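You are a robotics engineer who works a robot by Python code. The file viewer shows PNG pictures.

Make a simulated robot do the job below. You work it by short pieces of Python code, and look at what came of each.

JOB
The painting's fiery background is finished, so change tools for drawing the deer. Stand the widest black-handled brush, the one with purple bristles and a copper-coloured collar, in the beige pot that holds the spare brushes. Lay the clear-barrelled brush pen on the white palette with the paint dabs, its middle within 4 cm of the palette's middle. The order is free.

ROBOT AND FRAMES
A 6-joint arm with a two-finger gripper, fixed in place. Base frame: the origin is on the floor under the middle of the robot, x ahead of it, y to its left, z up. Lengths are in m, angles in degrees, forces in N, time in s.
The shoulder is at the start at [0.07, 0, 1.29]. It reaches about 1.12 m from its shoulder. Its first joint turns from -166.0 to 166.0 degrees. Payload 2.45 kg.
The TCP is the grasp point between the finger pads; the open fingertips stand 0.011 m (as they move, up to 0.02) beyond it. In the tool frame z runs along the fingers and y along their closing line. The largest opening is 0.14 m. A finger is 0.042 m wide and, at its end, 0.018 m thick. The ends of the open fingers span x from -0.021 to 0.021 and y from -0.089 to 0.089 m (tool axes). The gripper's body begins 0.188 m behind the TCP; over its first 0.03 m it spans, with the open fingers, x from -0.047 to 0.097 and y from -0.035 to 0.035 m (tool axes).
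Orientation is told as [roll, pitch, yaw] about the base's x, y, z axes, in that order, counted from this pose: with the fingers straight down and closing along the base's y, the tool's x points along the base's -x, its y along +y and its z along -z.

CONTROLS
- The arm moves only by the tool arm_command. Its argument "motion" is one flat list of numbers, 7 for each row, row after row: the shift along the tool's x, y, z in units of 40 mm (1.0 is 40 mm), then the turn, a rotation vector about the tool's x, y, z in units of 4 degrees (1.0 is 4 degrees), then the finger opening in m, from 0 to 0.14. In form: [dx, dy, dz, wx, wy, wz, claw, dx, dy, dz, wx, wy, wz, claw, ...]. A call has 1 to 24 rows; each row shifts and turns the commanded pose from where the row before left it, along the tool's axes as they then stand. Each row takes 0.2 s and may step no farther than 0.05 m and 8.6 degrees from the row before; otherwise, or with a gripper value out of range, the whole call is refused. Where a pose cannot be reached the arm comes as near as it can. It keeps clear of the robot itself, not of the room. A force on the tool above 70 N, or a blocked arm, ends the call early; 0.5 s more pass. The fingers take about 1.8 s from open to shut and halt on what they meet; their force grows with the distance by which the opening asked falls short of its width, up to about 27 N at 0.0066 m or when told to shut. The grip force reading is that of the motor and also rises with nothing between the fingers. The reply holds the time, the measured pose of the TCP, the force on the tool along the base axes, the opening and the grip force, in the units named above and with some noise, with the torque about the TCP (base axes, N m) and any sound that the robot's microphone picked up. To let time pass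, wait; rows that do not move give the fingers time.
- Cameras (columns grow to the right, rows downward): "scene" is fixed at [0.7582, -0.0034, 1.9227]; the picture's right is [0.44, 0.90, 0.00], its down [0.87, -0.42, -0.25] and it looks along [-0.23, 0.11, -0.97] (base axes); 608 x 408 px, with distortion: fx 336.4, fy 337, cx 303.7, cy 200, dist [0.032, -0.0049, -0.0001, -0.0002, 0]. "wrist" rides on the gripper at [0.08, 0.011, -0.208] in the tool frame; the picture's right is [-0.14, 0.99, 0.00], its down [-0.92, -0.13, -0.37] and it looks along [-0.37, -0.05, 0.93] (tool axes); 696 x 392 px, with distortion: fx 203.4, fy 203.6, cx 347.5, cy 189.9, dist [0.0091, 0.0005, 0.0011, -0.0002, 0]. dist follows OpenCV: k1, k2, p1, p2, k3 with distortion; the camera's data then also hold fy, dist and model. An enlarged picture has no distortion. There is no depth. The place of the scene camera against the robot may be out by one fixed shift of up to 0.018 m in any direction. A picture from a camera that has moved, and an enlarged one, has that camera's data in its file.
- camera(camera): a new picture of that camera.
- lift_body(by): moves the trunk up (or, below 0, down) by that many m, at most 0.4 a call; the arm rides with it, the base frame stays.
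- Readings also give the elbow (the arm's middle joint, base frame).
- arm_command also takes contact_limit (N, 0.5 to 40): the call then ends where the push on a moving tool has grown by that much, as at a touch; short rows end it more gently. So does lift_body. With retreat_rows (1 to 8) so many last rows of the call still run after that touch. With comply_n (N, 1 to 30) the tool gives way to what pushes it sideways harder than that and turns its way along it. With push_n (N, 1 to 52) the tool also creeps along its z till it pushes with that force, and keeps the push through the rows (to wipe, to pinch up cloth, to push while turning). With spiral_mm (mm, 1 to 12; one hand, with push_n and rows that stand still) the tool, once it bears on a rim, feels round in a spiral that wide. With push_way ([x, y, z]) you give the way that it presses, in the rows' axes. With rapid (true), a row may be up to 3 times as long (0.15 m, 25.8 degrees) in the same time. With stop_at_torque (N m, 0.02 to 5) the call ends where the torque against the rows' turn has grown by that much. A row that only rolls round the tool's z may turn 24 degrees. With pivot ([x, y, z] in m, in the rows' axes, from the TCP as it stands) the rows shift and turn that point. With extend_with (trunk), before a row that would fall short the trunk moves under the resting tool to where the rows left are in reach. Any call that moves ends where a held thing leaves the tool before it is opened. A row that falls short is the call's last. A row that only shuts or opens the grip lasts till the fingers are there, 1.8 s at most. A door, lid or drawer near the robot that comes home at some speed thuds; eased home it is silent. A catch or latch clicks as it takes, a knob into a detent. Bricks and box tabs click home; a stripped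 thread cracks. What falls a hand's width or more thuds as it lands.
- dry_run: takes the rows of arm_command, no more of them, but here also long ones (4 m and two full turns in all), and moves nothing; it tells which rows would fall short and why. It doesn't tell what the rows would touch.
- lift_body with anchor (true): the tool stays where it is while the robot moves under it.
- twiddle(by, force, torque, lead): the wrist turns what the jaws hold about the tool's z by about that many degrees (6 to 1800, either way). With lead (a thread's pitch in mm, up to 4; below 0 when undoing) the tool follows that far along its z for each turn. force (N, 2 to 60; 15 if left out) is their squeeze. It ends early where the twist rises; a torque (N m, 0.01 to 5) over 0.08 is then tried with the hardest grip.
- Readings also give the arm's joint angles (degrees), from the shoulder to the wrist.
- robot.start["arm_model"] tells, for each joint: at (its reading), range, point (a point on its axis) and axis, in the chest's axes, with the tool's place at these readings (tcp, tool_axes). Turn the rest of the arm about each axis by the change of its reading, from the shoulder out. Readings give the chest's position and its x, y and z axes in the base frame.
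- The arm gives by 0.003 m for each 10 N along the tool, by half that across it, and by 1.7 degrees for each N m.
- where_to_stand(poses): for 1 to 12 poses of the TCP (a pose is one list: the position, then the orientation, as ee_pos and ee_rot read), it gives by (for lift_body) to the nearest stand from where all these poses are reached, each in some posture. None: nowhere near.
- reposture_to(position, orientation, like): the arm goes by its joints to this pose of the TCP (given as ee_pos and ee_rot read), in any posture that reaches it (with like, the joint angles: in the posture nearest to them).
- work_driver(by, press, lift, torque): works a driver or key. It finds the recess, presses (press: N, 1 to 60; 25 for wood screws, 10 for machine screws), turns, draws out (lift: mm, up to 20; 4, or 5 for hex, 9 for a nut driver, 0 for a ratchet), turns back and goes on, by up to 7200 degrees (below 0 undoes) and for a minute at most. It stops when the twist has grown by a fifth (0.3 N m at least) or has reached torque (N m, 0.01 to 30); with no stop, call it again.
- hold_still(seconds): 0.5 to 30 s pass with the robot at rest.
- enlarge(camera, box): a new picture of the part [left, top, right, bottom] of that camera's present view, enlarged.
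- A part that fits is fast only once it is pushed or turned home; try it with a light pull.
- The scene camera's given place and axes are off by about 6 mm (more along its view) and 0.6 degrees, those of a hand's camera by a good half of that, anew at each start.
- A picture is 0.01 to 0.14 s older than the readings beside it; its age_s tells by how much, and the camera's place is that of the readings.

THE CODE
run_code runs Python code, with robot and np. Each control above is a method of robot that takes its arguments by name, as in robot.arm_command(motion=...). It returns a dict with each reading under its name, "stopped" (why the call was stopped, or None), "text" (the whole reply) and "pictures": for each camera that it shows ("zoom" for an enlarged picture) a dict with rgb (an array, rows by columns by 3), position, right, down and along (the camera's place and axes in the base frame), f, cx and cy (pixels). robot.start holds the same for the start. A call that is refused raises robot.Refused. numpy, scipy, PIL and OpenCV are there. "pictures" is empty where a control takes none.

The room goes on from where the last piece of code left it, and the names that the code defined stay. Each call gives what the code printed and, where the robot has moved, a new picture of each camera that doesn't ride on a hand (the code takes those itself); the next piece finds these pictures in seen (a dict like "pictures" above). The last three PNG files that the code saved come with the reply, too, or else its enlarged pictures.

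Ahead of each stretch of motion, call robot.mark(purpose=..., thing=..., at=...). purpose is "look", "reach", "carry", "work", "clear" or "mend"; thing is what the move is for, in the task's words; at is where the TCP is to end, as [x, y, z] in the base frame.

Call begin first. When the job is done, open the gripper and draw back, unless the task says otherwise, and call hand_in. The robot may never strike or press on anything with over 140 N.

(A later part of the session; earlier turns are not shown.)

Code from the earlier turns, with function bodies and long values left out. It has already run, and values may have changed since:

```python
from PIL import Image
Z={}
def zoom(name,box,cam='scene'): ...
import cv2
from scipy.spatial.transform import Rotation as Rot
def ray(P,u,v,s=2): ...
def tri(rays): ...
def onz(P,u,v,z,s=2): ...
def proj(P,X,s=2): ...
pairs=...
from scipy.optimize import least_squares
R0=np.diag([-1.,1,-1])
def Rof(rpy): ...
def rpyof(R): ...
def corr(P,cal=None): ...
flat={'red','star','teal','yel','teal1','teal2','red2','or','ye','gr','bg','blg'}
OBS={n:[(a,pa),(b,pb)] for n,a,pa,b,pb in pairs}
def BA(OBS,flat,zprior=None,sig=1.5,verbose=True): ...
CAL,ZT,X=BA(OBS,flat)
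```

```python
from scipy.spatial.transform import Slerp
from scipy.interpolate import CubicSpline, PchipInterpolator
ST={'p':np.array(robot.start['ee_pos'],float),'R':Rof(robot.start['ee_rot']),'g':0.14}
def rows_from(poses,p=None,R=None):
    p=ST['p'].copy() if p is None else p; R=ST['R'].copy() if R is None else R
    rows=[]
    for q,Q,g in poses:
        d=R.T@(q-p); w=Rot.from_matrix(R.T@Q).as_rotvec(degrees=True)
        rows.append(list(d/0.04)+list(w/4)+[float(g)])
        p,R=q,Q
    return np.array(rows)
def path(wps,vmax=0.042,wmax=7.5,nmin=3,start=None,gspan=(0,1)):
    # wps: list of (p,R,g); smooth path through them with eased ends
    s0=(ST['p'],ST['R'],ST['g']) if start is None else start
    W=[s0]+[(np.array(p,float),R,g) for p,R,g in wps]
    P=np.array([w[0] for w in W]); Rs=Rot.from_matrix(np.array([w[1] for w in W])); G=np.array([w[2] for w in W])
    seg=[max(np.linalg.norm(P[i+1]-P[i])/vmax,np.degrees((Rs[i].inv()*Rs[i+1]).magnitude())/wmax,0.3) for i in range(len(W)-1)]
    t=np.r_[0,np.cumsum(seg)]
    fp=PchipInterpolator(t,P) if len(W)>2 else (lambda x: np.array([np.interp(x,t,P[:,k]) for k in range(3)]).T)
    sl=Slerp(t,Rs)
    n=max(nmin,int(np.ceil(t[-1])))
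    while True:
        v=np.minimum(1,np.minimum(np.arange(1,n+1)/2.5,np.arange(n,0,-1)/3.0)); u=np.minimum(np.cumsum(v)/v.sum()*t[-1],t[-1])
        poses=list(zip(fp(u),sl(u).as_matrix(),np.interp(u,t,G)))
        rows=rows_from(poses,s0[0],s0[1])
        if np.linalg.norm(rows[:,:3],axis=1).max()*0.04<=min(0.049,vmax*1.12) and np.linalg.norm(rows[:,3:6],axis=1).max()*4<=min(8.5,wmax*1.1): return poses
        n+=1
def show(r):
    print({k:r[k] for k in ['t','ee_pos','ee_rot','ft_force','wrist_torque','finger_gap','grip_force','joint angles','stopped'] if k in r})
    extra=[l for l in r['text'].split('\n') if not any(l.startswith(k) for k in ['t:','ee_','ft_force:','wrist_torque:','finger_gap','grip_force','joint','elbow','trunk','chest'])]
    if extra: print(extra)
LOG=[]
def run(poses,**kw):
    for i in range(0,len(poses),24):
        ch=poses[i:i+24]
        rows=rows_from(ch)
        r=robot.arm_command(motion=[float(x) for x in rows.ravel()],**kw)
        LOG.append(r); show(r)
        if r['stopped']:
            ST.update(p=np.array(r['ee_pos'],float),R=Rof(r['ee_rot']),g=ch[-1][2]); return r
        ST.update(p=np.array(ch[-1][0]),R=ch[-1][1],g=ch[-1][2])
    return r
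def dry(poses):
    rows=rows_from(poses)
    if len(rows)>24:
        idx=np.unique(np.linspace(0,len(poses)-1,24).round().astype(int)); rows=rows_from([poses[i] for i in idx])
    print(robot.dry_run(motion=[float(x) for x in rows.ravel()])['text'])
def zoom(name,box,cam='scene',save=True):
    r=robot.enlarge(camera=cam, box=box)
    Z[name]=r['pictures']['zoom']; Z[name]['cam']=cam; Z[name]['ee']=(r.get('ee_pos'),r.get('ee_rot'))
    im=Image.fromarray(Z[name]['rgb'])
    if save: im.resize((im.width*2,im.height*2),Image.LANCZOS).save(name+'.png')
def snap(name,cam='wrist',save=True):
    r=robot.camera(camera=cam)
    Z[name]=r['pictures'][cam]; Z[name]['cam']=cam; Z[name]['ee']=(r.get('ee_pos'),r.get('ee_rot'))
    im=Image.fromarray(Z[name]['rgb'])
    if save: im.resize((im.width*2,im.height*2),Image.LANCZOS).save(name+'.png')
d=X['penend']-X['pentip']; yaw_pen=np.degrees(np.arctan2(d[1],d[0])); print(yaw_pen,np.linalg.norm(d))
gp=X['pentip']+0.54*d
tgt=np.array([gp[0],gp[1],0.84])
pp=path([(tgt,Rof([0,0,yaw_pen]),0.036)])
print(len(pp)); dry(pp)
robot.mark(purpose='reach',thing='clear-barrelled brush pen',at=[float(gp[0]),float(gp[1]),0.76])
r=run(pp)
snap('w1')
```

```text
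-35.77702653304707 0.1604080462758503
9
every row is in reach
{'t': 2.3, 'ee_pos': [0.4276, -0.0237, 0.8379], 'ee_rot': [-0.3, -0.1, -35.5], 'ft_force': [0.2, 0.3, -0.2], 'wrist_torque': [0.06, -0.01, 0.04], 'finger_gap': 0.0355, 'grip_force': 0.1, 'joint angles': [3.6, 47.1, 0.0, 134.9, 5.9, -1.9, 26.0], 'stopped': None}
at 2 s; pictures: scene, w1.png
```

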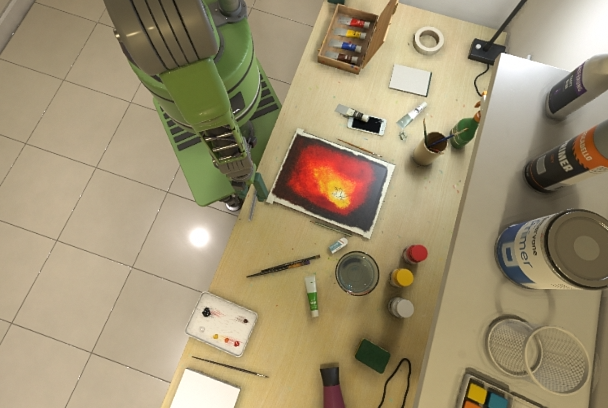

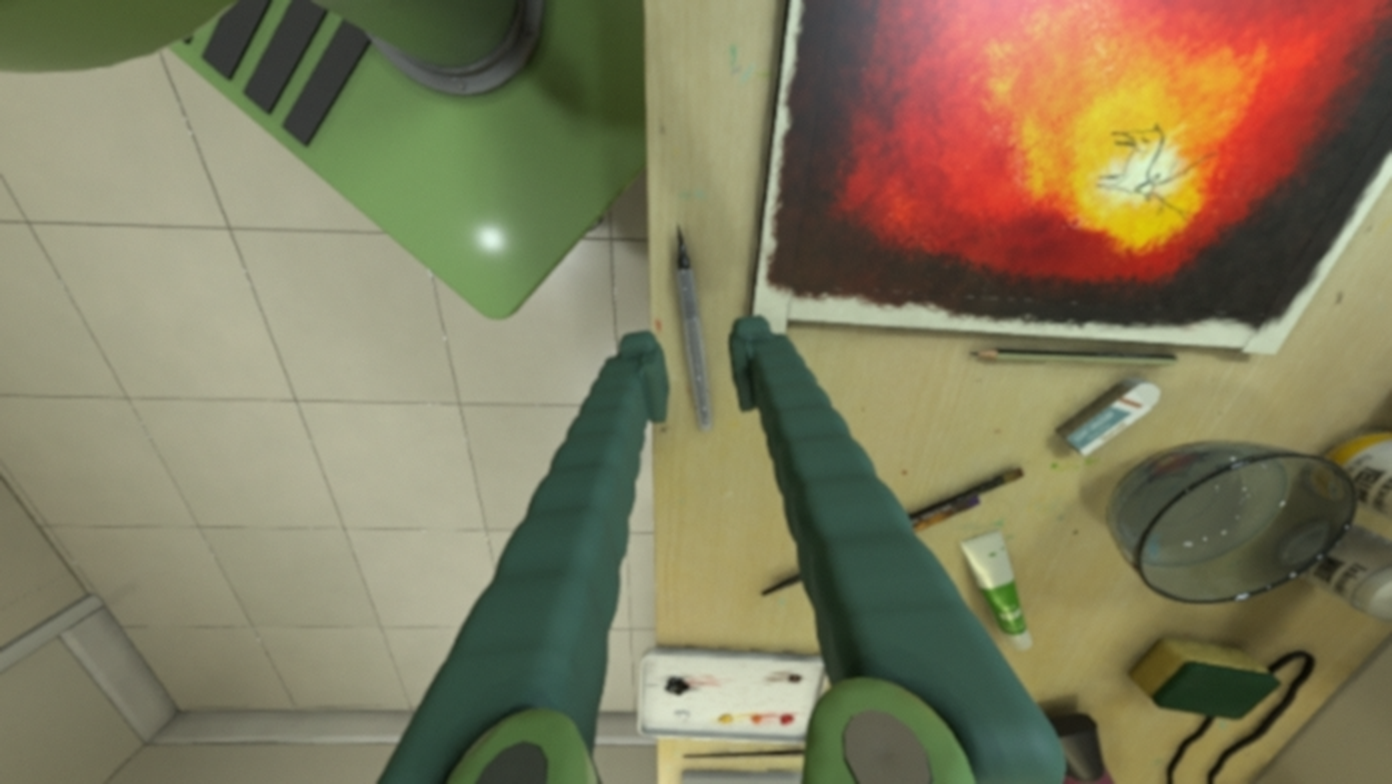

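```python
zoom('w1pen',[290,85,410,225],'wrist')
zoom('w1br',[420,200,560,290],'wrist')
zoom('w1pal',[300,275,440,385],'wrist')
for a in ['w1pen','w1br','w1pal']:
    print(a,{n:np.round(proj(corr(Z[a]),x)).tolist() for n,x in X.items() if (proj(corr(Z[a]),x)>0).all() and (proj(corr(Z[a]),x)<[1392,780]).all()})
```

```text
w1pen {'red': [577.0, 404.0], 'star': [592.0, 696.0], 'teal': [690.0, 38.0], 'yel': [787.0, 683.0], 'pentip': [631.0, 119.0], 'penend': [712.0, 694.0], 'tape1': [836.0, 426.0], 'tape2': [926.0, 432.0]}
w1br {'teal2': [114.0, 673.0]}
w1pal {'teal1': [841.0, 160.0], 'teal2': [1070.0, 19.0], 'bend': [769.0, 130.0], 'b2end': [916.0, 30.0]}
at 2 s; pictures: w1pen.png, w1br.png, w1pal.png
```

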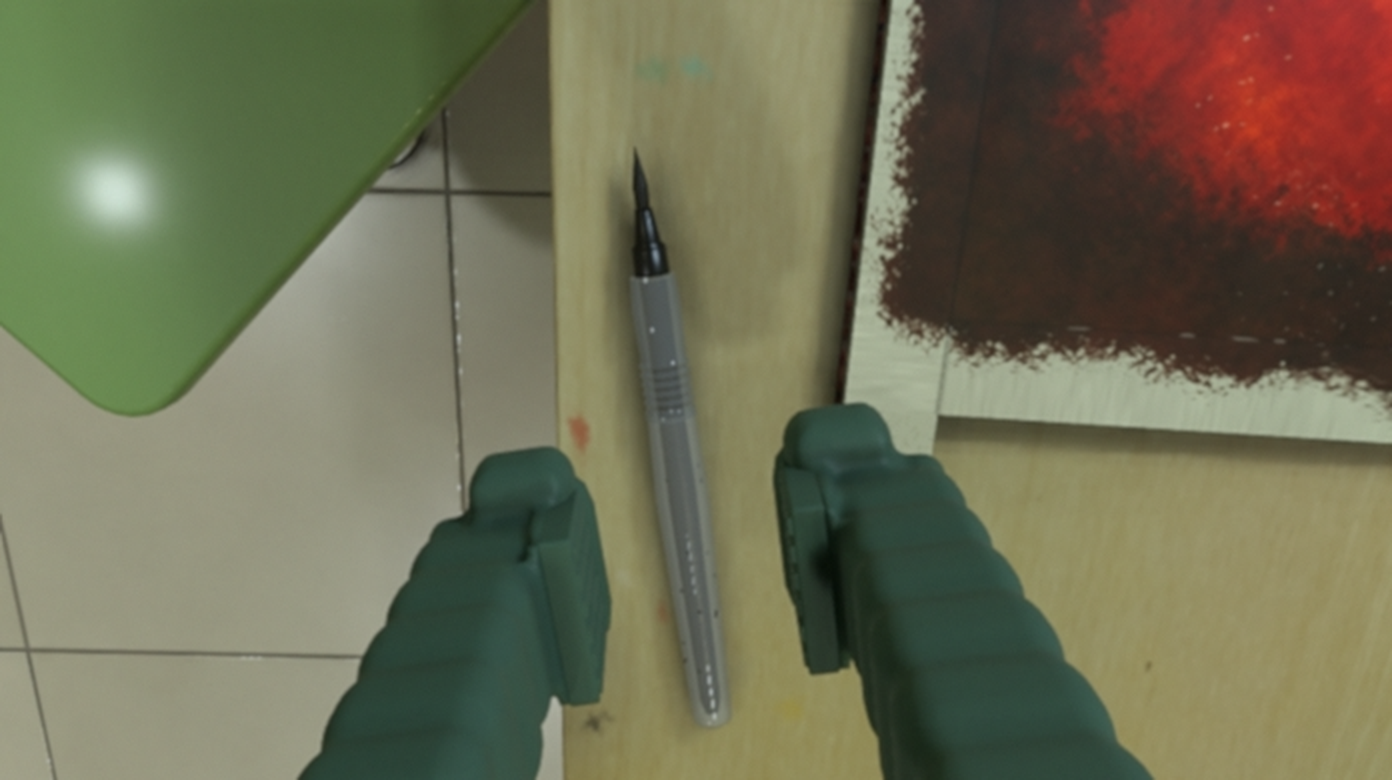

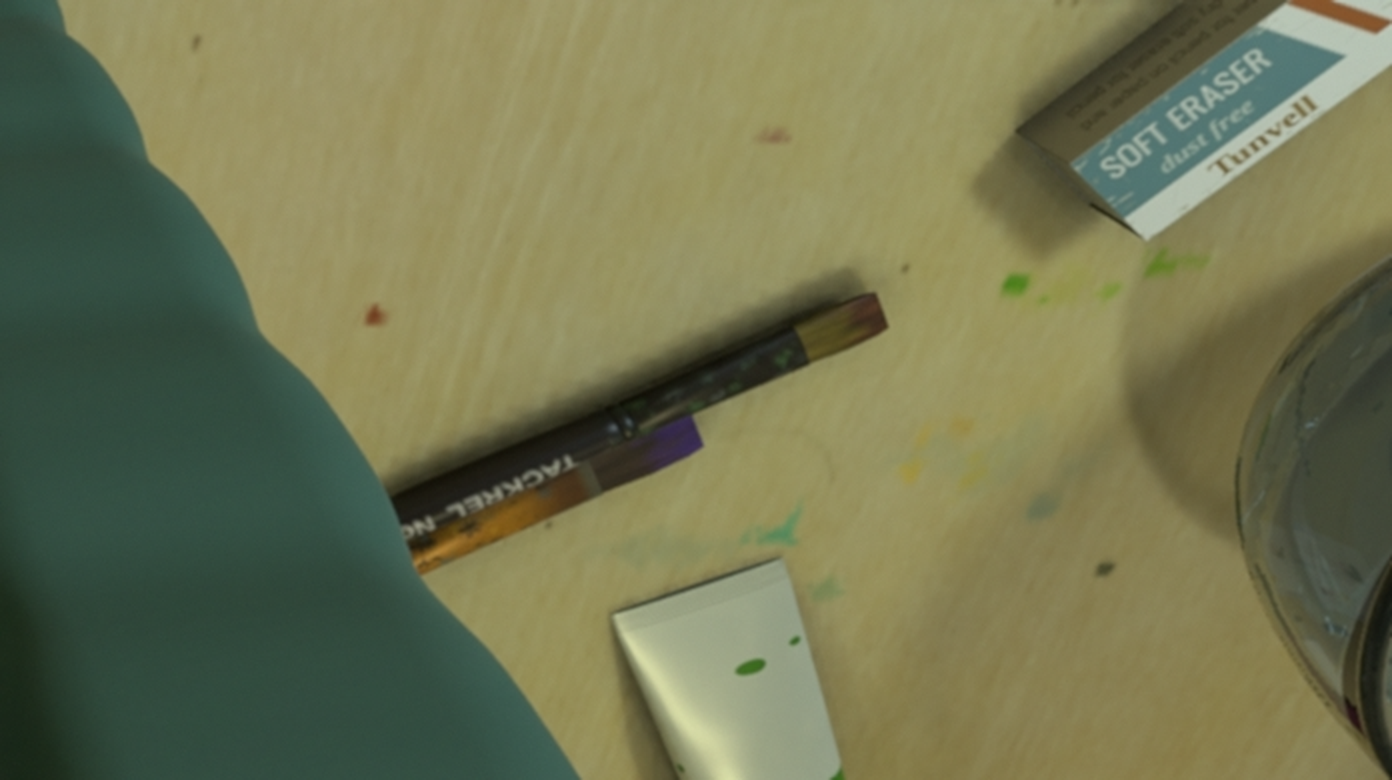

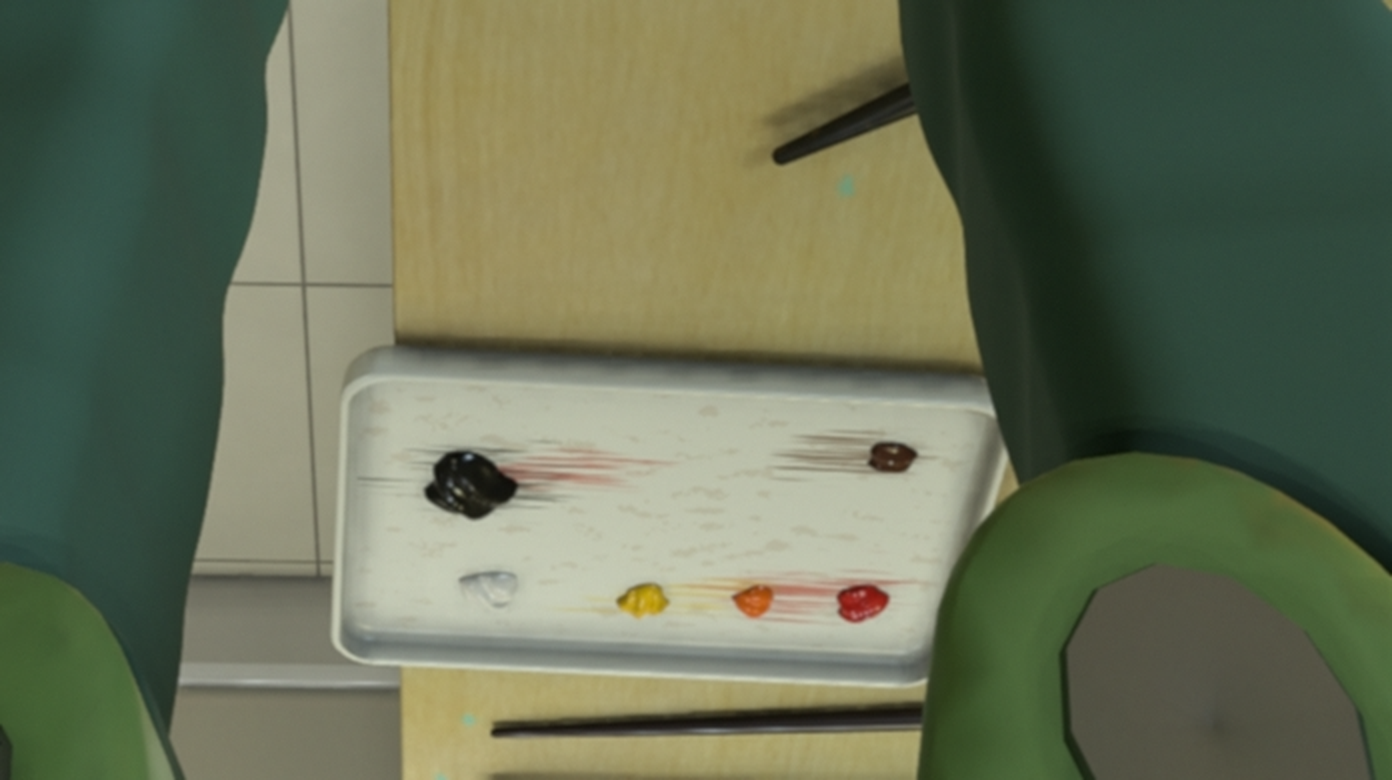

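```python
def add(n,*obs,isflat=False):
    OBS.setdefault(n,[]).extend(obs)
    if isflat: flat.add(n)
add('red',('w1pen',(580,431))); add('star',('w1pen',(595,721))); add('teal',('w1pen',(693,67))); add('yel',('w1pen',(791,708)))
add('pentip',('w1pen',(635,147))); add('penend',('w1pen',(713,722)))
add('teal1',('w1pal',(847,186))); add('bend',('w1pal',(775,159)))
add('red3',('br',(709,154)),('w1br',(375,316)),isflat=True)
add('pink',('br',(1016,83)),('w1br',(774,136)),isflat=True)
add('dot',('br',(1111,237)),('w1br',(905,268)),isflat=True)
add('dot2',('br',(822,413)),('w1br',(549,525)),isflat=True)
add('grn',('br',(1194,279)),('w1br',(1015,285)),isflat=True)
add('ptipA',('br',(935,308)),('w1br',(693,415)))
add('ptipB',('br',(945,355)),('w1br',(704,446)))
add('ntipA',('br',(1074,230)),('w1br',(876,293)))
add('ntipB',('br',(1084,267)),('w1br',(888,326)))
add('tubeA',('br',(866,530)),('w1br',(612,613)))
add('tubeB',('br',(1009,509)),('w1br',(783,559)))
add('teal3',('pal',(250,711)),('wbr',(242,546)),('w1pal',(469,720)),isflat=True)
add('red4',('pal',(1140,213)),('wbr',(963,435)),isflat=True)
add('palspot',('pal',(670,249)),('wbr',(615,370)),('w1pal',(708,411)))
add('palline',('pal',(317,242)),('wbr',(345,291)),('w1pal',(358,478)))
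add('palspot2',('pal',(672,482)),('w1pal',(718,546)))
add('dBlack',('pal',(416,281)),('wbr',(417,336)),('w1pal',(470,483)))
add('dBrown',('pal',(820,371)),('wbr',(698,469)),('w1pal',(892,457)))
add('dWhite',('pal',(372,456)),('wbr',(360,431)),('w1pal',(490,588)))
add('dYel',('pal',(513,527)),('wbr',(453,499)),('w1pal',(643,600)))
add('dOr',('pal',(623,567)),('wbr',(525,540)),('w1pal',(754,601)))
add('dRed',('pal',(728,604)),('wbr',(590,578)),('w1pal',(862,603)))
add('thinend',('pal',(268,732)),('wbr',(255,562)),('w1pal',(493,732)))
add('pencol',('pen',(640,216)),('wpen',(698,245)),('w1pen',(651,275)))
CAL,ZT,X=BA(OBS,flat)
```

```text
cost 52.784364248076386 n 241 cal [-0.0008  0.0132  0.0156 -0.0085  0.0043 -0.0012 -0.0043  0.0023 -0.0004 -0.0059 -0.0016  0.0044] zt 0.7489681214728674 +- 0.0031948455102296545
red [ 0.4034 -0.0447  0.749 ] [0.001  0.0016 0.0032] [[1.2, -1.2], [-0.3, 0.5], [-0.3, -0.1]]
star [ 0.4684 -0.1047  0.749 ] [0.0009 0.0014 0.0032] [[0.7, -0.7], [-0.3, -0.1], [0.1, 0.2]]
teal [0.3598 0.0386 0.749 ] [0.0012 0.0017 0.0032] [[0.5, -0.2], [-0.3, 0.2], [-0.0, -0.1]]
yel [ 0.5053 -0.0596  0.749 ] [0.0009 0.0013 0.0032] [[0.1, 0.4], [0.5, -0.2], [-0.3, 0.3]]
pentip [0.363  0.0162 0.7559] [0.0011 0.0017 0.0035] [[1.4, 0.1], [0.1, -0.0], [-0.4, 0.2]]
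penend [ 0.4901 -0.0768  0.7557] [0.0009 0.0013 0.0033] [[-1.8, -1.3], [-0.6, 0.0], [1.0, -0.2]]
tape1 [0.4532 0.0027 0.76  ] [0.001  0.0015 0.0036] [[-0.0, 0.1], [0.0, -0.0]]
tape2 [0.4707 0.0189 0.7601] [0.001  0.0015 0.0036] [[0.2, -0.5], [-0.1, 0.1]]
teal1 [ 0.689  -0.1588  0.749 ] [0.0008 0.001  0.0032] [[0.8, 0.3], [0.7, -0.3], [-0.5, 0.5]]
teal2 [ 0.6913 -0.0819  0.749 ] [0.0008 0.001  0.0032] [[0.9, 0.8], [-0.3, -0.6]]
red2 [ 0.6204 -0.0652  0.749 ] [0.0009 0.0011 0.0032] [[0.9, 0.5], [-0.3, -0.4]]
bend [ 0.6589 -0.1613  0.7571] [0.0009 0.0011 0.0033] [[1.3, -0.1], [-0.0, 0.1], [-0.4, 0.1]]
b2end [ 0.6615 -0.1123  0.7538] [0.0009 0.0011 0.0036] [[-0.4, 0.4], [0.2, -0.1]]
or [0.4109 0.5253 0.749 ] [0.0029 0.0022 0.0032] [[-0.4, -0.4], [0.1, 0.2]]
ye [0.4441 0.6019 0.749 ] [0.0032 0.0023 0.0032] [[-0.8, -0.5], [0.3, 0.4]]
gr [0.5103 0.4831 0.749 ] [0.0027 0.0018 0.0032] [[0.2, -0.3], [-0.1, 0.0]]
bg [0.6299 0.6168 0.749 ] [0.0032 0.0021 0.0032] [[0.4, -1.6], [-0.4, 0.4]]
tape3 [0.5329 0.4786 0.7569] [0.0027 0.002  0.0035] [[-0.3, 3.6], [0.5, -1.0]]
blg [0.484  0.5105 0.749 ] [0.0028 0.0019 0.0032] [[-0.2, -0.2], [0.0, 0.1]]
red3 [0.6418 0.0158 0.749 ] [0.0009 0.0009 0.0032] [[0.9, 0.2], [-0.3, -0.0]]
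pink [0.6595 0.0935 0.749 ] [0.0011 0.0008 0.0032] [[0.8, -0.5], [-0.2, 0.2]]
dot [0.7045 0.0977 0.749 ] [0.0011 0.0008 0.0032] [[0.2, -0.7], [0.0, 0.2]]
dot2 [0.712  0.0134 0.749 ] [0.0008 0.0008 0.0032] [[0.6, 0.2], [-0.2, -0.0]]
grn [0.7231 0.1116 0.749 ] [0.0011 0.0008 0.0032] [[0.1, 0.2], [-0.0, -0.1]]
ptipA [0.7014 0.0493 0.7543] [0.0011 0.0008 0.0032] [[-1.4, 0.7], [0.3, -0.3]]
ptipB [0.7127 0.0471 0.7519] [0.0011 0.0008 0.0032] [[0.6, -0.3], [-0.1, 0.1]]
ntipA [0.6993 0.0896 0.7548] [0.0012 0.0008 0.0032] [[0.3, -0.2], [-0.1, 0.1]]
ntipB [0.7086 0.0877 0.7543] [0.0012 0.0008 0.0032] [[0.2, -0.1], [-0.0, 0.0]]
tubeA [0.7423 0.0107 0.7491] [0.001  0.0008 0.0033] [[0.1, -0.1], [-0.0, 0.0]]
tubeB [0.7533 0.0446 0.7499] [0.0011 0.0008 0.0032] [[-0.3, 0.2], [0.1, -0.1]]
teal3 [ 0.7978 -0.4154  0.749 ] [0.0017 0.0015 0.0032] [[0.6, 0.4], [-0.1, -0.8], [-0.0, 0.4]]
red4 [ 0.7846 -0.1094  0.749 ] [0.0009 0.0011 0.0032] [[-0.6, 0.3], [0.4, -0.0]]
palspot [ 0.7298 -0.2465  0.7522] [0.0011 0.0012 0.0033] [[0.8, 0.7], [-0.3, -1.5], [0.2, 0.6]]
palline [ 0.679  -0.3461  0.7517] [0.0014 0.0014 0.0033] [[-0.4, 0.8], [0.5, -0.8], [0.1, 0.3]]
palspot2 [ 0.7857 -0.2893  0.7487] [0.0013 0.0016 0.0033] [[-55.8, -0.7], [3.2, -0.7]]
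dBlack [ 0.7036 -0.3219  0.7524] [0.0013 0.0013 0.0033] [[0.7, 0.4], [0.5, 0.4], [-0.8, -0.1]]
dBrown [ 0.7835 -0.2189  0.7527] [0.001  0.0012 0.0033] [[-1.1, 0.2], [0.9, 0.7], [-0.3, -0.4]]
dWhite [ 0.7453 -0.3536  0.7525] [0.0014 0.0014 0.0033] [[-0.2, -0.9], [-0.4, 0.9], [0.2, -0.4]]
dYel [ 0.7839 -0.3219  0.7527] [0.0013 0.0014 0.0033] [[0.5, -0.3], [-0.3, 0.2], [-0.0, -0.0]]
dOr [ 0.8092 -0.296   0.7526] [0.0013 0.0014 0.0033] [[-0.1, -0.9], [-1.0, 0.4], [0.6, -0.2]]
dRed [ 0.8333 -0.2711  0.7529] [0.0012 0.0014 0.0033] [[-0.4, -0.2], [0.7, 1.2], [-0.6, -0.4]]
thinend [ 0.8058 -0.4116  0.7508] [0.0017 0.0016 0.0034] [[1.9, -0.1], [-1.0, -0.1], [-0.2, 0.2]]
pencol [ 0.3868 -0.0015  0.7569] [0.0011 0.0016 0.0034] [[-2.8, 2.5], [0.7, 0.7], [-0.2, -0.9]]
at 2 s; pictures: none, as the robot has not moved
```

```python
del OBS['palspot2']
CAL,ZT,X=BA(OBS,flat,verbose=False); print(CAL,ZT)
for n in ['pentip','pencol','penend','tape1','bend','b2end']: print(n,X[n])
P=corr(Z['pal'])
# palette rim corners (straight edge intersections, outer)
def toolray(name,u,v):
    o,d=ray(corr(Z[name]),u,v); p,rpy=Z[name]['ee']; R=Rof(rpy)
    return R.T@(o-np.array(p)),R.T@d
print(Z['w1pen']['ee'])
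for uv in [(835,405),(520,450),(775,470),(610,600),(810,672),(600,702),(585,487),(783,450)]:
    o,d=toolray('w1pen',*uv)
    print(uv,[np.round(o+d*(x-o[0])/d[0],4).tolist() for x in (0.021,0.015,-0.015)])
rim=[(425,75),(915,283),(935,335),(780,712),(730,735),(212,502),(195,465),(365,88)]
for z in (0.765,):
    C=np.array([onz(P,*uv,z) for uv in rim]); print(C,C.mean(0))
for a,b in [((390,70),(435,197)),((938,305),(800,465)),((760,735),(595,657)),((198,485),(228,422))]:
    print(tri([ray(P,*a),ray(corr(Z['wbr']),*b)]))
```

```text
[ 0.0001  0.0141  0.0156 -0.0078  0.0036 -0.0012 -0.0043  0.0023 -0.0004 -0.0059 -0.0017  0.0044] 0.7488839998419066
pentip [0.3631 0.0162 0.7558]
pencol [ 0.3868 -0.0015  0.7569]
penend [ 0.4902 -0.0768  0.7556]
tape1 [0.4533 0.0026 0.7599]
bend [ 0.659  -0.1614  0.757 ]
b2end [ 0.6617 -0.1123  0.7536]
(None, None)
Traceback (most recent call last):
  File "code10", line 12, in <module>
    o,d=toolray('w1pen',*uv)
        ~~~~~~~^^^^^^^^^^^^^
  File "code10", line 8, in toolray
    o,d=ray(corr(Z[name]),u,v); p,rpy=Z[name]['ee']; R=Rof(rpy)
                                                       ~~~^^^^^
  File "code6", line 7, in Rof
    def Rof(rpy): return Rot.from_euler('xyz',rpy,degrees=True).as_matrix()@R0
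                         ~~~~~~~~~~~~~~^^^^^^^^^^^^^^^^^^^^^^^^
ValueError: Expected `angles` to be at most 2-dimensional with width equal to number of axes specified, got () for shape
at 2 s; pictures: none, as the robot has not moved
```

```python
def zoom(name,box,cam='scene',save=True):
    r=robot.enlarge(camera=cam, box=box)
    Z[name]=r['pictures']['zoom']; Z[name]['cam']=cam; Z[name]['ee']=(LOG[-1]['ee_pos'],LOG[-1]['ee_rot'])
    im=Image.fromarray(Z[name]['rgb'])
    if save: im.resize((im.width*2,im.height*2),Image.LANCZOS).save(name+'.png')
def snap(name,cam='wrist',save=True):
    r=robot.camera(camera=cam)
    Z[name]=r['pictures'][cam]; Z[name]['cam']=cam; Z[name]['ee']=(LOG[-1]['ee_pos'],LOG[-1]['ee_rot'])
    im=Image.fromarray(Z[name]['rgb'])
    if save: im.resize((im.width*2,im.height*2),Image.LANCZOS).save(name+'.png')
for n in ['w1','w1pen','w1br','w1pal']: Z[n]['ee']=(LOG[-1]['ee_pos'],LOG[-1]['ee_rot'])
for n in ['wpen','wbr','wpot','wfing']: Z[n]['ee']=(robot.start['ee_pos'],robot.start['ee_rot'])
for n in ['wpen','w1pen']:
    p,rpy=Z[n]['ee']; R=Rof(rpy); print(R.T@(Z[n]['position']-np.array(p)),R.T@Z[n]['right'],R.T@Z[n]['along'])
for uv in [(835,405),(520,450),(775,470),(610,600),(810,672),(600,702),(585,487),(783,450)]:
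    o,d=toolray('w1pen',*uv)
    print(uv,[np.round(o+d*(x-o[0])/d[0],4).tolist() for x in (0.021,0.015,-0.015)])
rim=[(425,75),(915,283),(935,335),(780,712),(730,735),(212,502),(195,465),(365,88)]
for z in (0.765,):
    C=np.array([onz(P,*uv,z) for uv in rim]); print(C,C.mean(0))
for a,b in [((390,70),(435,197)),((938,305),(800,465)),((760,735),(595,657)),((198,485),(228,422))]:
    print(tri([ray(P,*a),ray(corr(Z['wbr']),*b)]))
```

```text
[ 0.0808  0.0115 -0.2085] [-0.1364  0.9906 -0.0009] [-0.364  -0.0492  0.9301]
[ 0.08    0.0111 -0.2077] [-0.1384  0.9904 -0.0027] [-0.3648 -0.0485  0.9298]
(835, 405) [[0.021, 0.031, 0.0238], [0.015, 0.0335, 0.0481], [-0.015, 0.0462, 0.1692]]
(520, 450) [[0.021, -0.0357, 0.0237], [0.015, -0.0401, 0.0479], [-0.015, -0.0622, 0.169]]
(775, 470) [[0.021, 0.0152, -0.0166], [0.015, 0.0161, 0.0034], [-0.015, 0.0206, 0.1035]]
(610, 600) [[0.021, -0.0113, -0.0666], [0.015, -0.0132, -0.0518], [-0.015, -0.0225, 0.0223]]
(810, 672) [[0.021, 0.0129, -0.0957], [0.015, 0.0135, -0.0839], [-0.015, 0.0168, -0.0249]]
(600, 702) [[0.021, -0.0108, -0.0963], [0.015, -0.0126, -0.0846], [-0.015, -0.0216, -0.0259]]
(585, 487) [[0.021, -0.0191, -0.0107], [0.015, -0.0218, 0.01], [-0.015, -0.0352, 0.1132]]
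(783, 450) [[0.021, 0.0176, -0.0046], [0.015, 0.0188, 0.0167], [-0.015, 0.0246, 0.123]]
[[ 0.648  -0.293   0.765 ]
 [ 0.7727 -0.1794  0.765 ]
 [ 0.7895 -0.1801  0.765 ]
 [ 0.8677 -0.2661  0.765 ]
 [ 0.867  -0.2822  0.765 ]
 [ 0.7369 -0.3988  0.765 ]
 [ 0.7247 -0.3996  0.765 ]
 [ 0.6435 -0.3114  0.765 ]] [ 0.7563 -0.2888  0.765 ]
(array([ 0.6408, -0.3038,  0.7565]), [np.float64(0.0007110902641141945), np.float64(0.000711090264114189)])
(array([ 0.782 , -0.1772,  0.7588]), [np.float64(0.0006326497300413773), np.float64(0.0006326497300414317)])
(array([ 0.8716, -0.2753,  0.7576]), [np.float64(0.00048198991507963744), np.float64(0.0004819899150796635)])
(array([ 0.7302, -0.404 ,  0.7565]), [np.float64(0.00015952199779545252), np.float64(0.0001595219977955508)])
at 2 s; pictures: none, as the robot has not moved
```

```python
d=X['penend']-X['pentip']; yaw_pen=np.degrees(np.arctan2(d[1],d[0]))
gp=X['pentip']+0.54*d; print(gp,yaw_pen)
Rp=Rof([0,0,yaw_pen])
robot.mark(purpose='reach',thing='clear-barrelled brush pen',at=[float(gp[0]),float(gp[1]),0.770])
r=run(path([([gp[0],gp[1],0.782],Rp,0.030)],vmax=0.025))
r=run([(np.array([gp[0],gp[1],z]),Rp,0.030) for z in (0.778,0.774,0.7715,0.770)],contact_limit=3)
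zoom('w2pen',[290,85,410,225],'wrist')
```

```text
[ 0.4317 -0.034   0.7557] -36.18745671390301
{'t': 3.5, 'ee_pos': [0.4315, -0.0341, 0.7825], 'ee_rot': [0.2, 0.2, -36.0], 'ft_force': [0.2, -0.1, -0.7], 'wrist_torque': [0.03, 0.02, -0.01], 'finger_gap': 0.0299, 'grip_force': 0.0, 'joint angles': [5.7, 56.2, 0.0, 130.3, -2.6, -6.4, 32.9], 'stopped': None}
{'t': 4.7, 'ee_pos': [0.4323, -0.0336, 0.7699], 'ee_rot': [0.3, 0.1, -36.0], 'ft_force': [0.8, 0.7, 0.9], 'wrist_torque': [-0.04, -0.03, -0.01], 'finger_gap': 0.0299, 'grip_force': 0.0, 'joint angles': [5.5, 58.1, 0.0, 129.4, -1.9, -7.4, 32.2], 'stopped': None}
at 5 s; pictures: scene, w2pen.png
```

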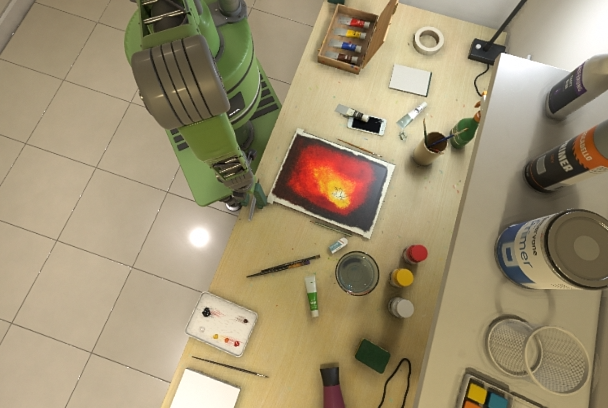

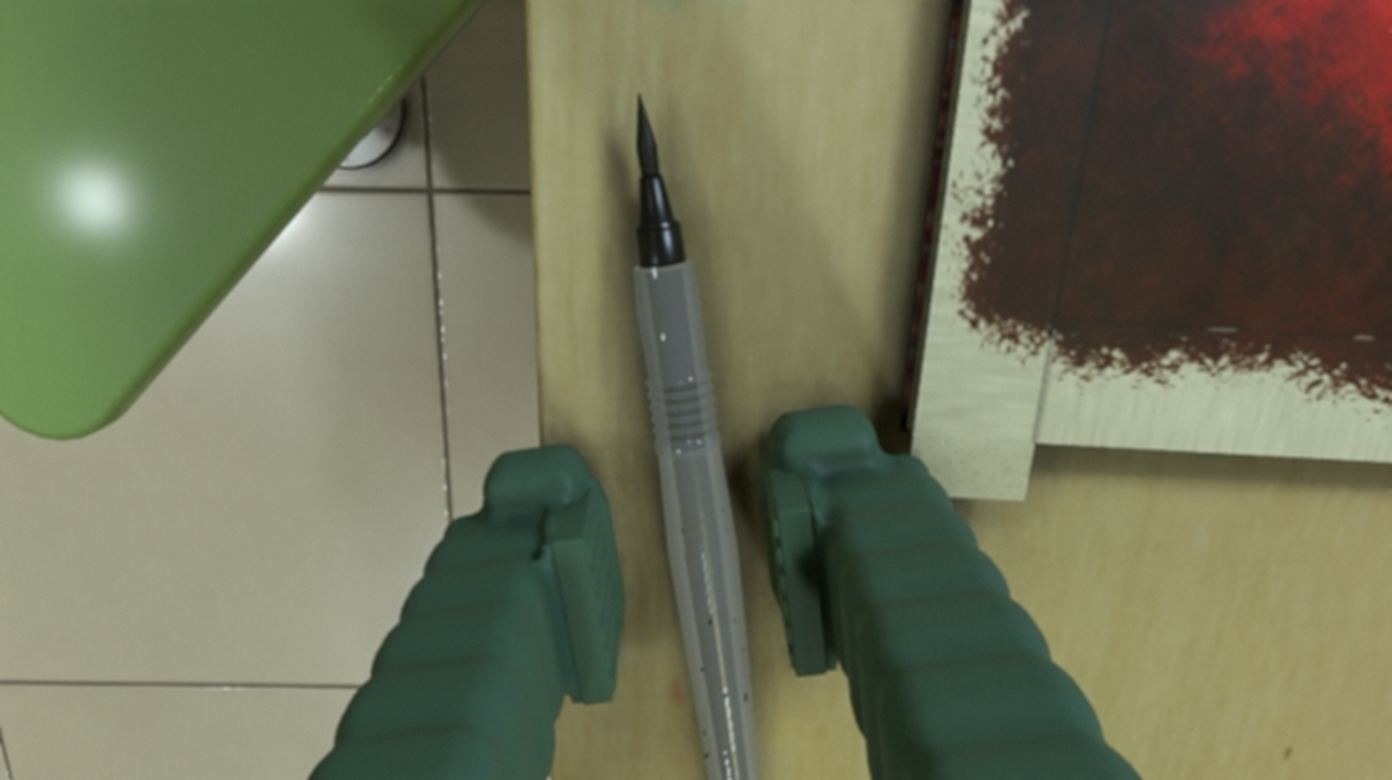

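```python
add('pentip',('w2pen',(639,93))); add('pencol',('w2pen',(662,264))); add('tape2',('w2pen',(1025,501)))
add('streak',('pen',(1009,382)),('w1pen',(1079,329)),('w2pen',(1223,330)))
CAL,ZT,X=BA(OBS,flat,verbose=False); print(CAL,ZT)
for n in ['pentip','pencol','penend','tape2','streak','bend','b2end']: print(n,X[n],[np.round(proj(corr(Z[a]),X[n])-np.array(p),1).tolist() for a,p in OBS[n]])
```

```text
[-0.0026  0.0157  0.0147 -0.0061  0.0058 -0.0015 -0.0049  0.0026 -0.0008 -0.0055 -0.0005  0.0043] 0.7495375063902802
pentip [0.3627 0.0164 0.7563] [[1.7, 0.0], [0.3, -0.3], [0.4, -1.1], [-0.6, 1.2]]
pencol [ 0.3866 -0.0014  0.7574] [[-2.4, 2.9], [0.9, 1.1], [0.9, -1.4], [-1.1, 0.2]]
penend [ 0.4899 -0.0768  0.7563] [[-2.2, -1.5], [-0.7, 0.0], [1.2, -0.2]]
tape2 [0.4705 0.0192 0.7601] [[1.5, -0.3], [0.2, 0.0], [-0.3, 0.2]]
streak [0.4697 0.0672 0.7602] [[-0.6, -0.4], [1.2, -1.5], [-0.7, 1.2]]
bend [ 0.6587 -0.1613  0.7576] [[1.0, -0.2], [-0.2, 0.1], [-0.3, 0.1]]
b2end [ 0.6614 -0.1122  0.7542] [[-0.3, 0.3], [0.2, -0.1]]
at 5 s; pictures: none, as the robot has not moved
```

```python
r=run([(ST['p'],ST['R'],0.007)])
zoom('w3pen',[290,85,410,225],'wrist')
```

```text
{'t': 6.1, 'ee_pos': [0.4323, -0.0336, 0.7698], 'ee_rot': [0.2, 0.1, -36.4], 'ft_force': [-0.3, -0.6, -0.1], 'wrist_torque': [-0.03, -0.01, 0.01], 'finger_gap': 0.0142, 'grip_force': 26.9, 'joint angles': [5.5, 58.1, 0.0, 129.4, -1.7, -7.5, 32.6], 'stopped': None}
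['mean force: [-0.13, -0.07, 0.27]']
at 6 s; pictures: scene, w3pen.png
```

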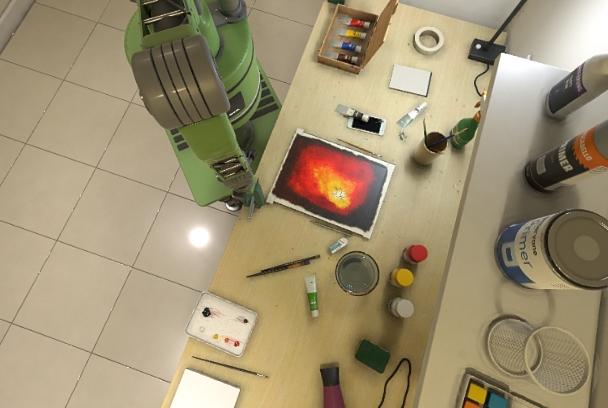

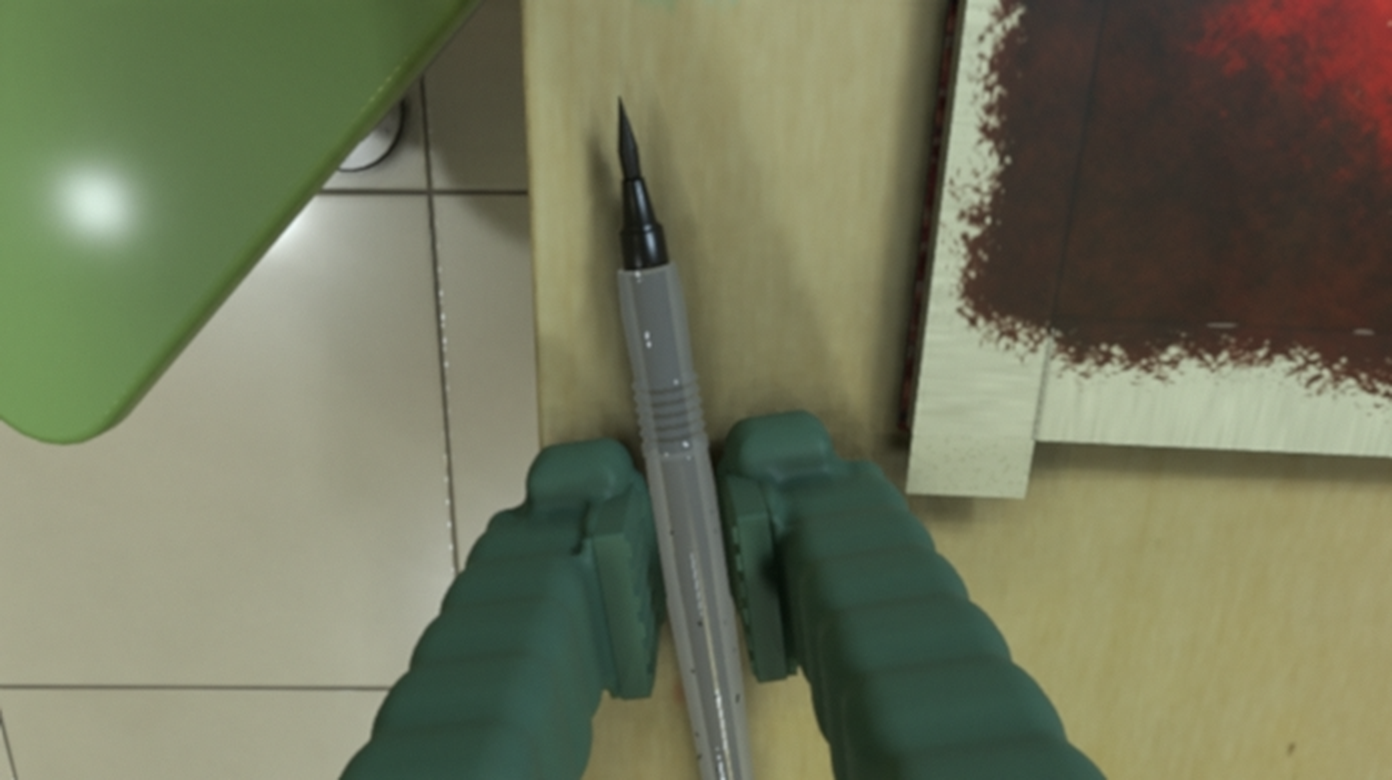

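```python
Rpal=Rof([0,0,53])
tp=np.array([0.7623,-0.288,0.773])
p0=ST['p'].copy()
pp=path([(p0+[0.01,-0.008,0.045],Rof([0,0,-33]),0.007),
         ([0.60,-0.165,0.85],Rof([0,0,10]),0.007),
         ([tp[0]-0.008,tp[1]+0.006,0.82],Rof([0,0,50]),0.007),
         ([tp[0],tp[1],0.792],Rpal,0.007)])
print(len(pp)); dry(pp)
robot.mark(purpose='carry',thing='clear-barrelled brush pen',at=[float(x) for x in tp])
r=run(pp)
snap('w4'); zoom('w4pal',[260,85,440,285],'wrist')
```

```text
14
every row is in reach
{'t': 9.5, 'ee_pos': [0.7626, -0.2863, 0.7917], 'ee_rot': [-0.4, 0.1, 53.0], 'ft_force': [0.2, -0.2, 0.2], 'wrist_torque': [0.02, 0.01, -0.03], 'finger_gap': 0.0142, 'grip_force': 26.9, 'joint angles': [22.4, 81.5, 0.0, 45.6, -0.2, 52.7, -75.2], 'stopped': None}
at 9 s; pictures: scene, w4.png, w4pal.png
```

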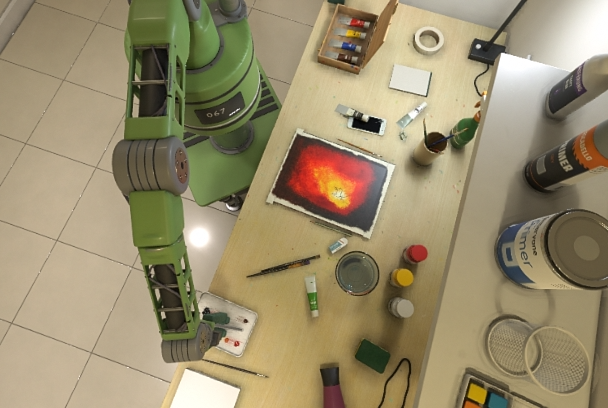

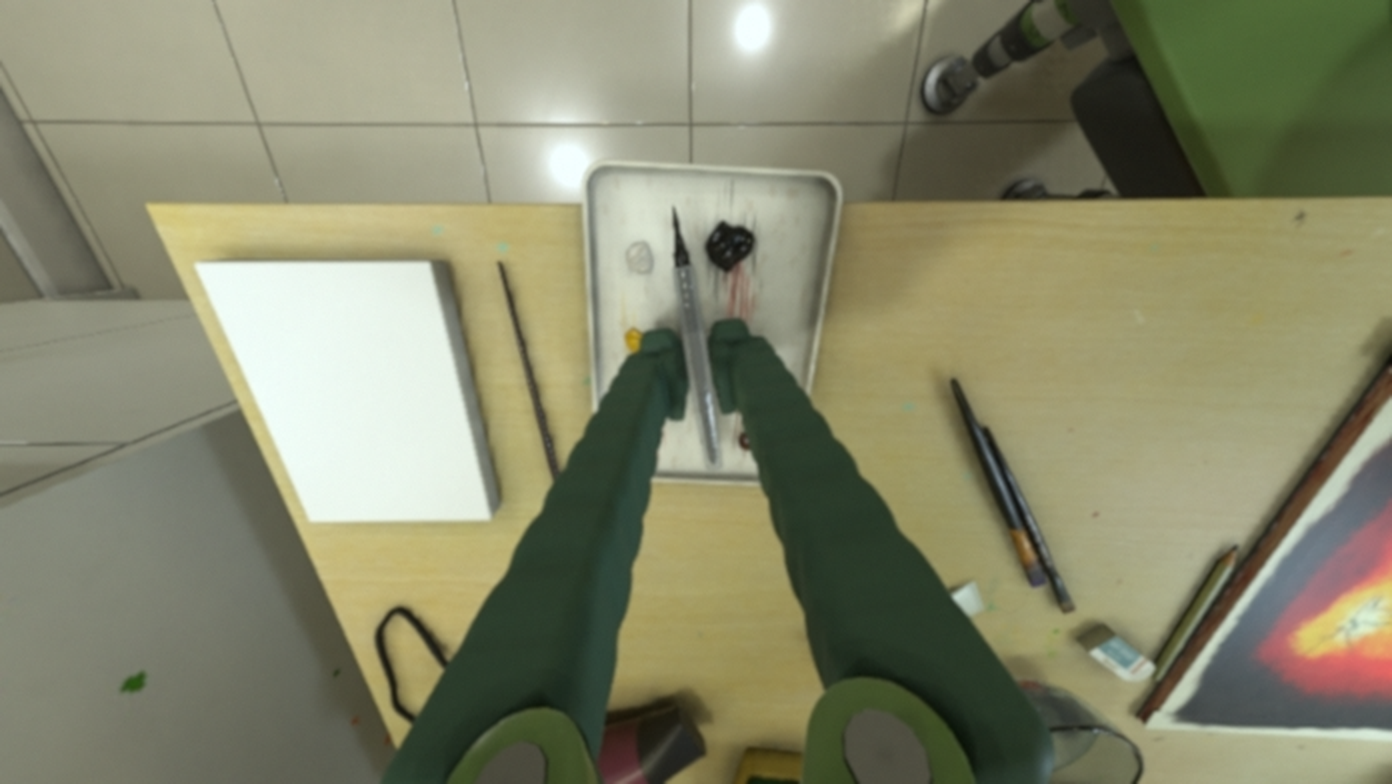

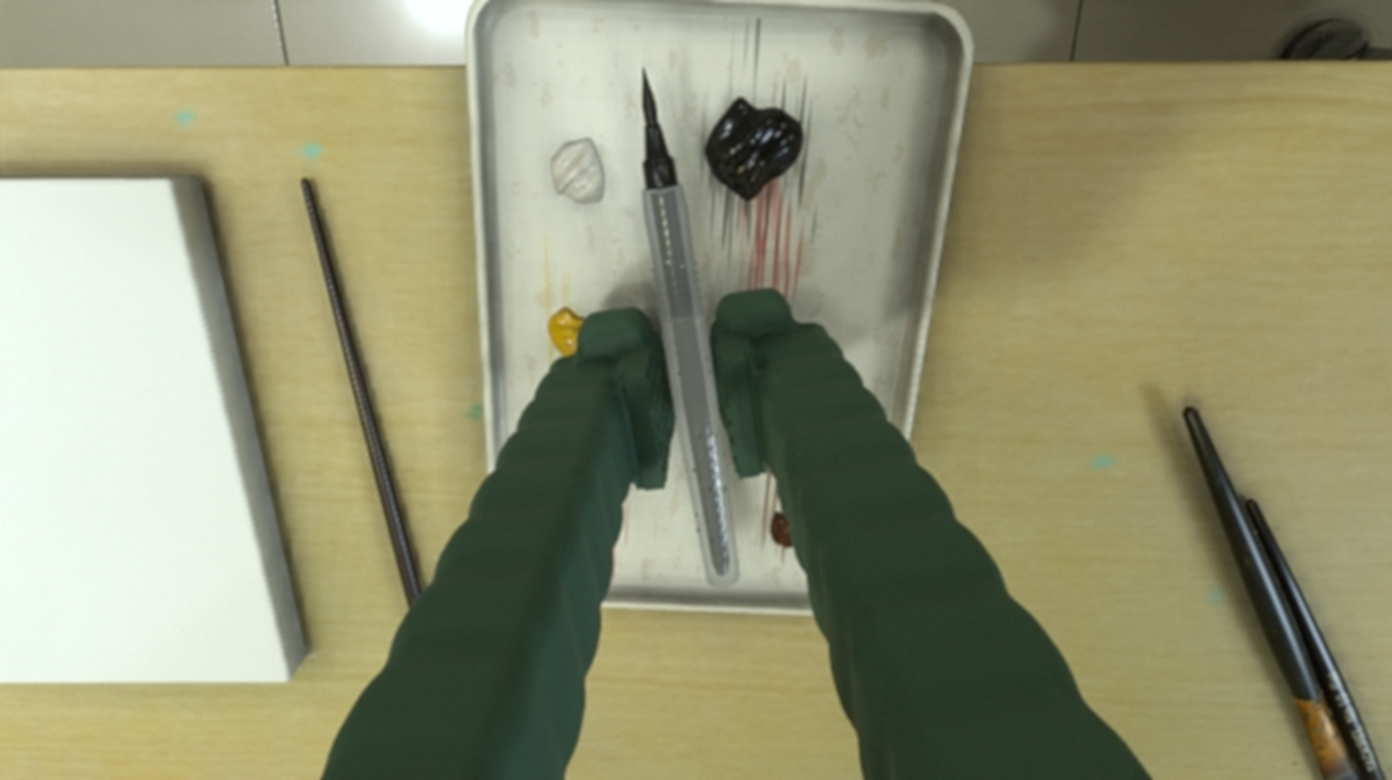

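```python
zoom('w4br',[440,175,580,315],'wrist')
r=run([(np.array([tp[0],tp[1],z]),Rpal,0.007) for z in (0.787,0.782,0.778,0.775,0.7735,0.772,0.771)],contact_limit=2)
zoom('w5pal',[260,85,440,285],'wrist')
```

```text
{'t': 11.3, 'ee_pos': [0.7626, -0.2864, 0.7746], 'ee_rot': [-0.2, 0.0, 52.8], 'ft_force': [-0.6, 0.7, 1.1], 'wrist_torque': [-0.02, 0.01, 0.01], 'finger_gap': 0.0142, 'grip_force': 26.8, 'joint angles': [22.4, 84.0, 0.0, 43.0, -0.2, 52.7, -75.2], 'stopped': "stopped in row 7: the force on the tool changed by as much as was asked; the commanded pose now lies on the row's line, as far along as the tool got"}
["stopped in row 7: the force on the tool changed by as much as was asked; the commanded pose now lies on the row's line, as far along as the tool got"]
at 11 s; pictures: scene, w4br.png, w5pal.png
```

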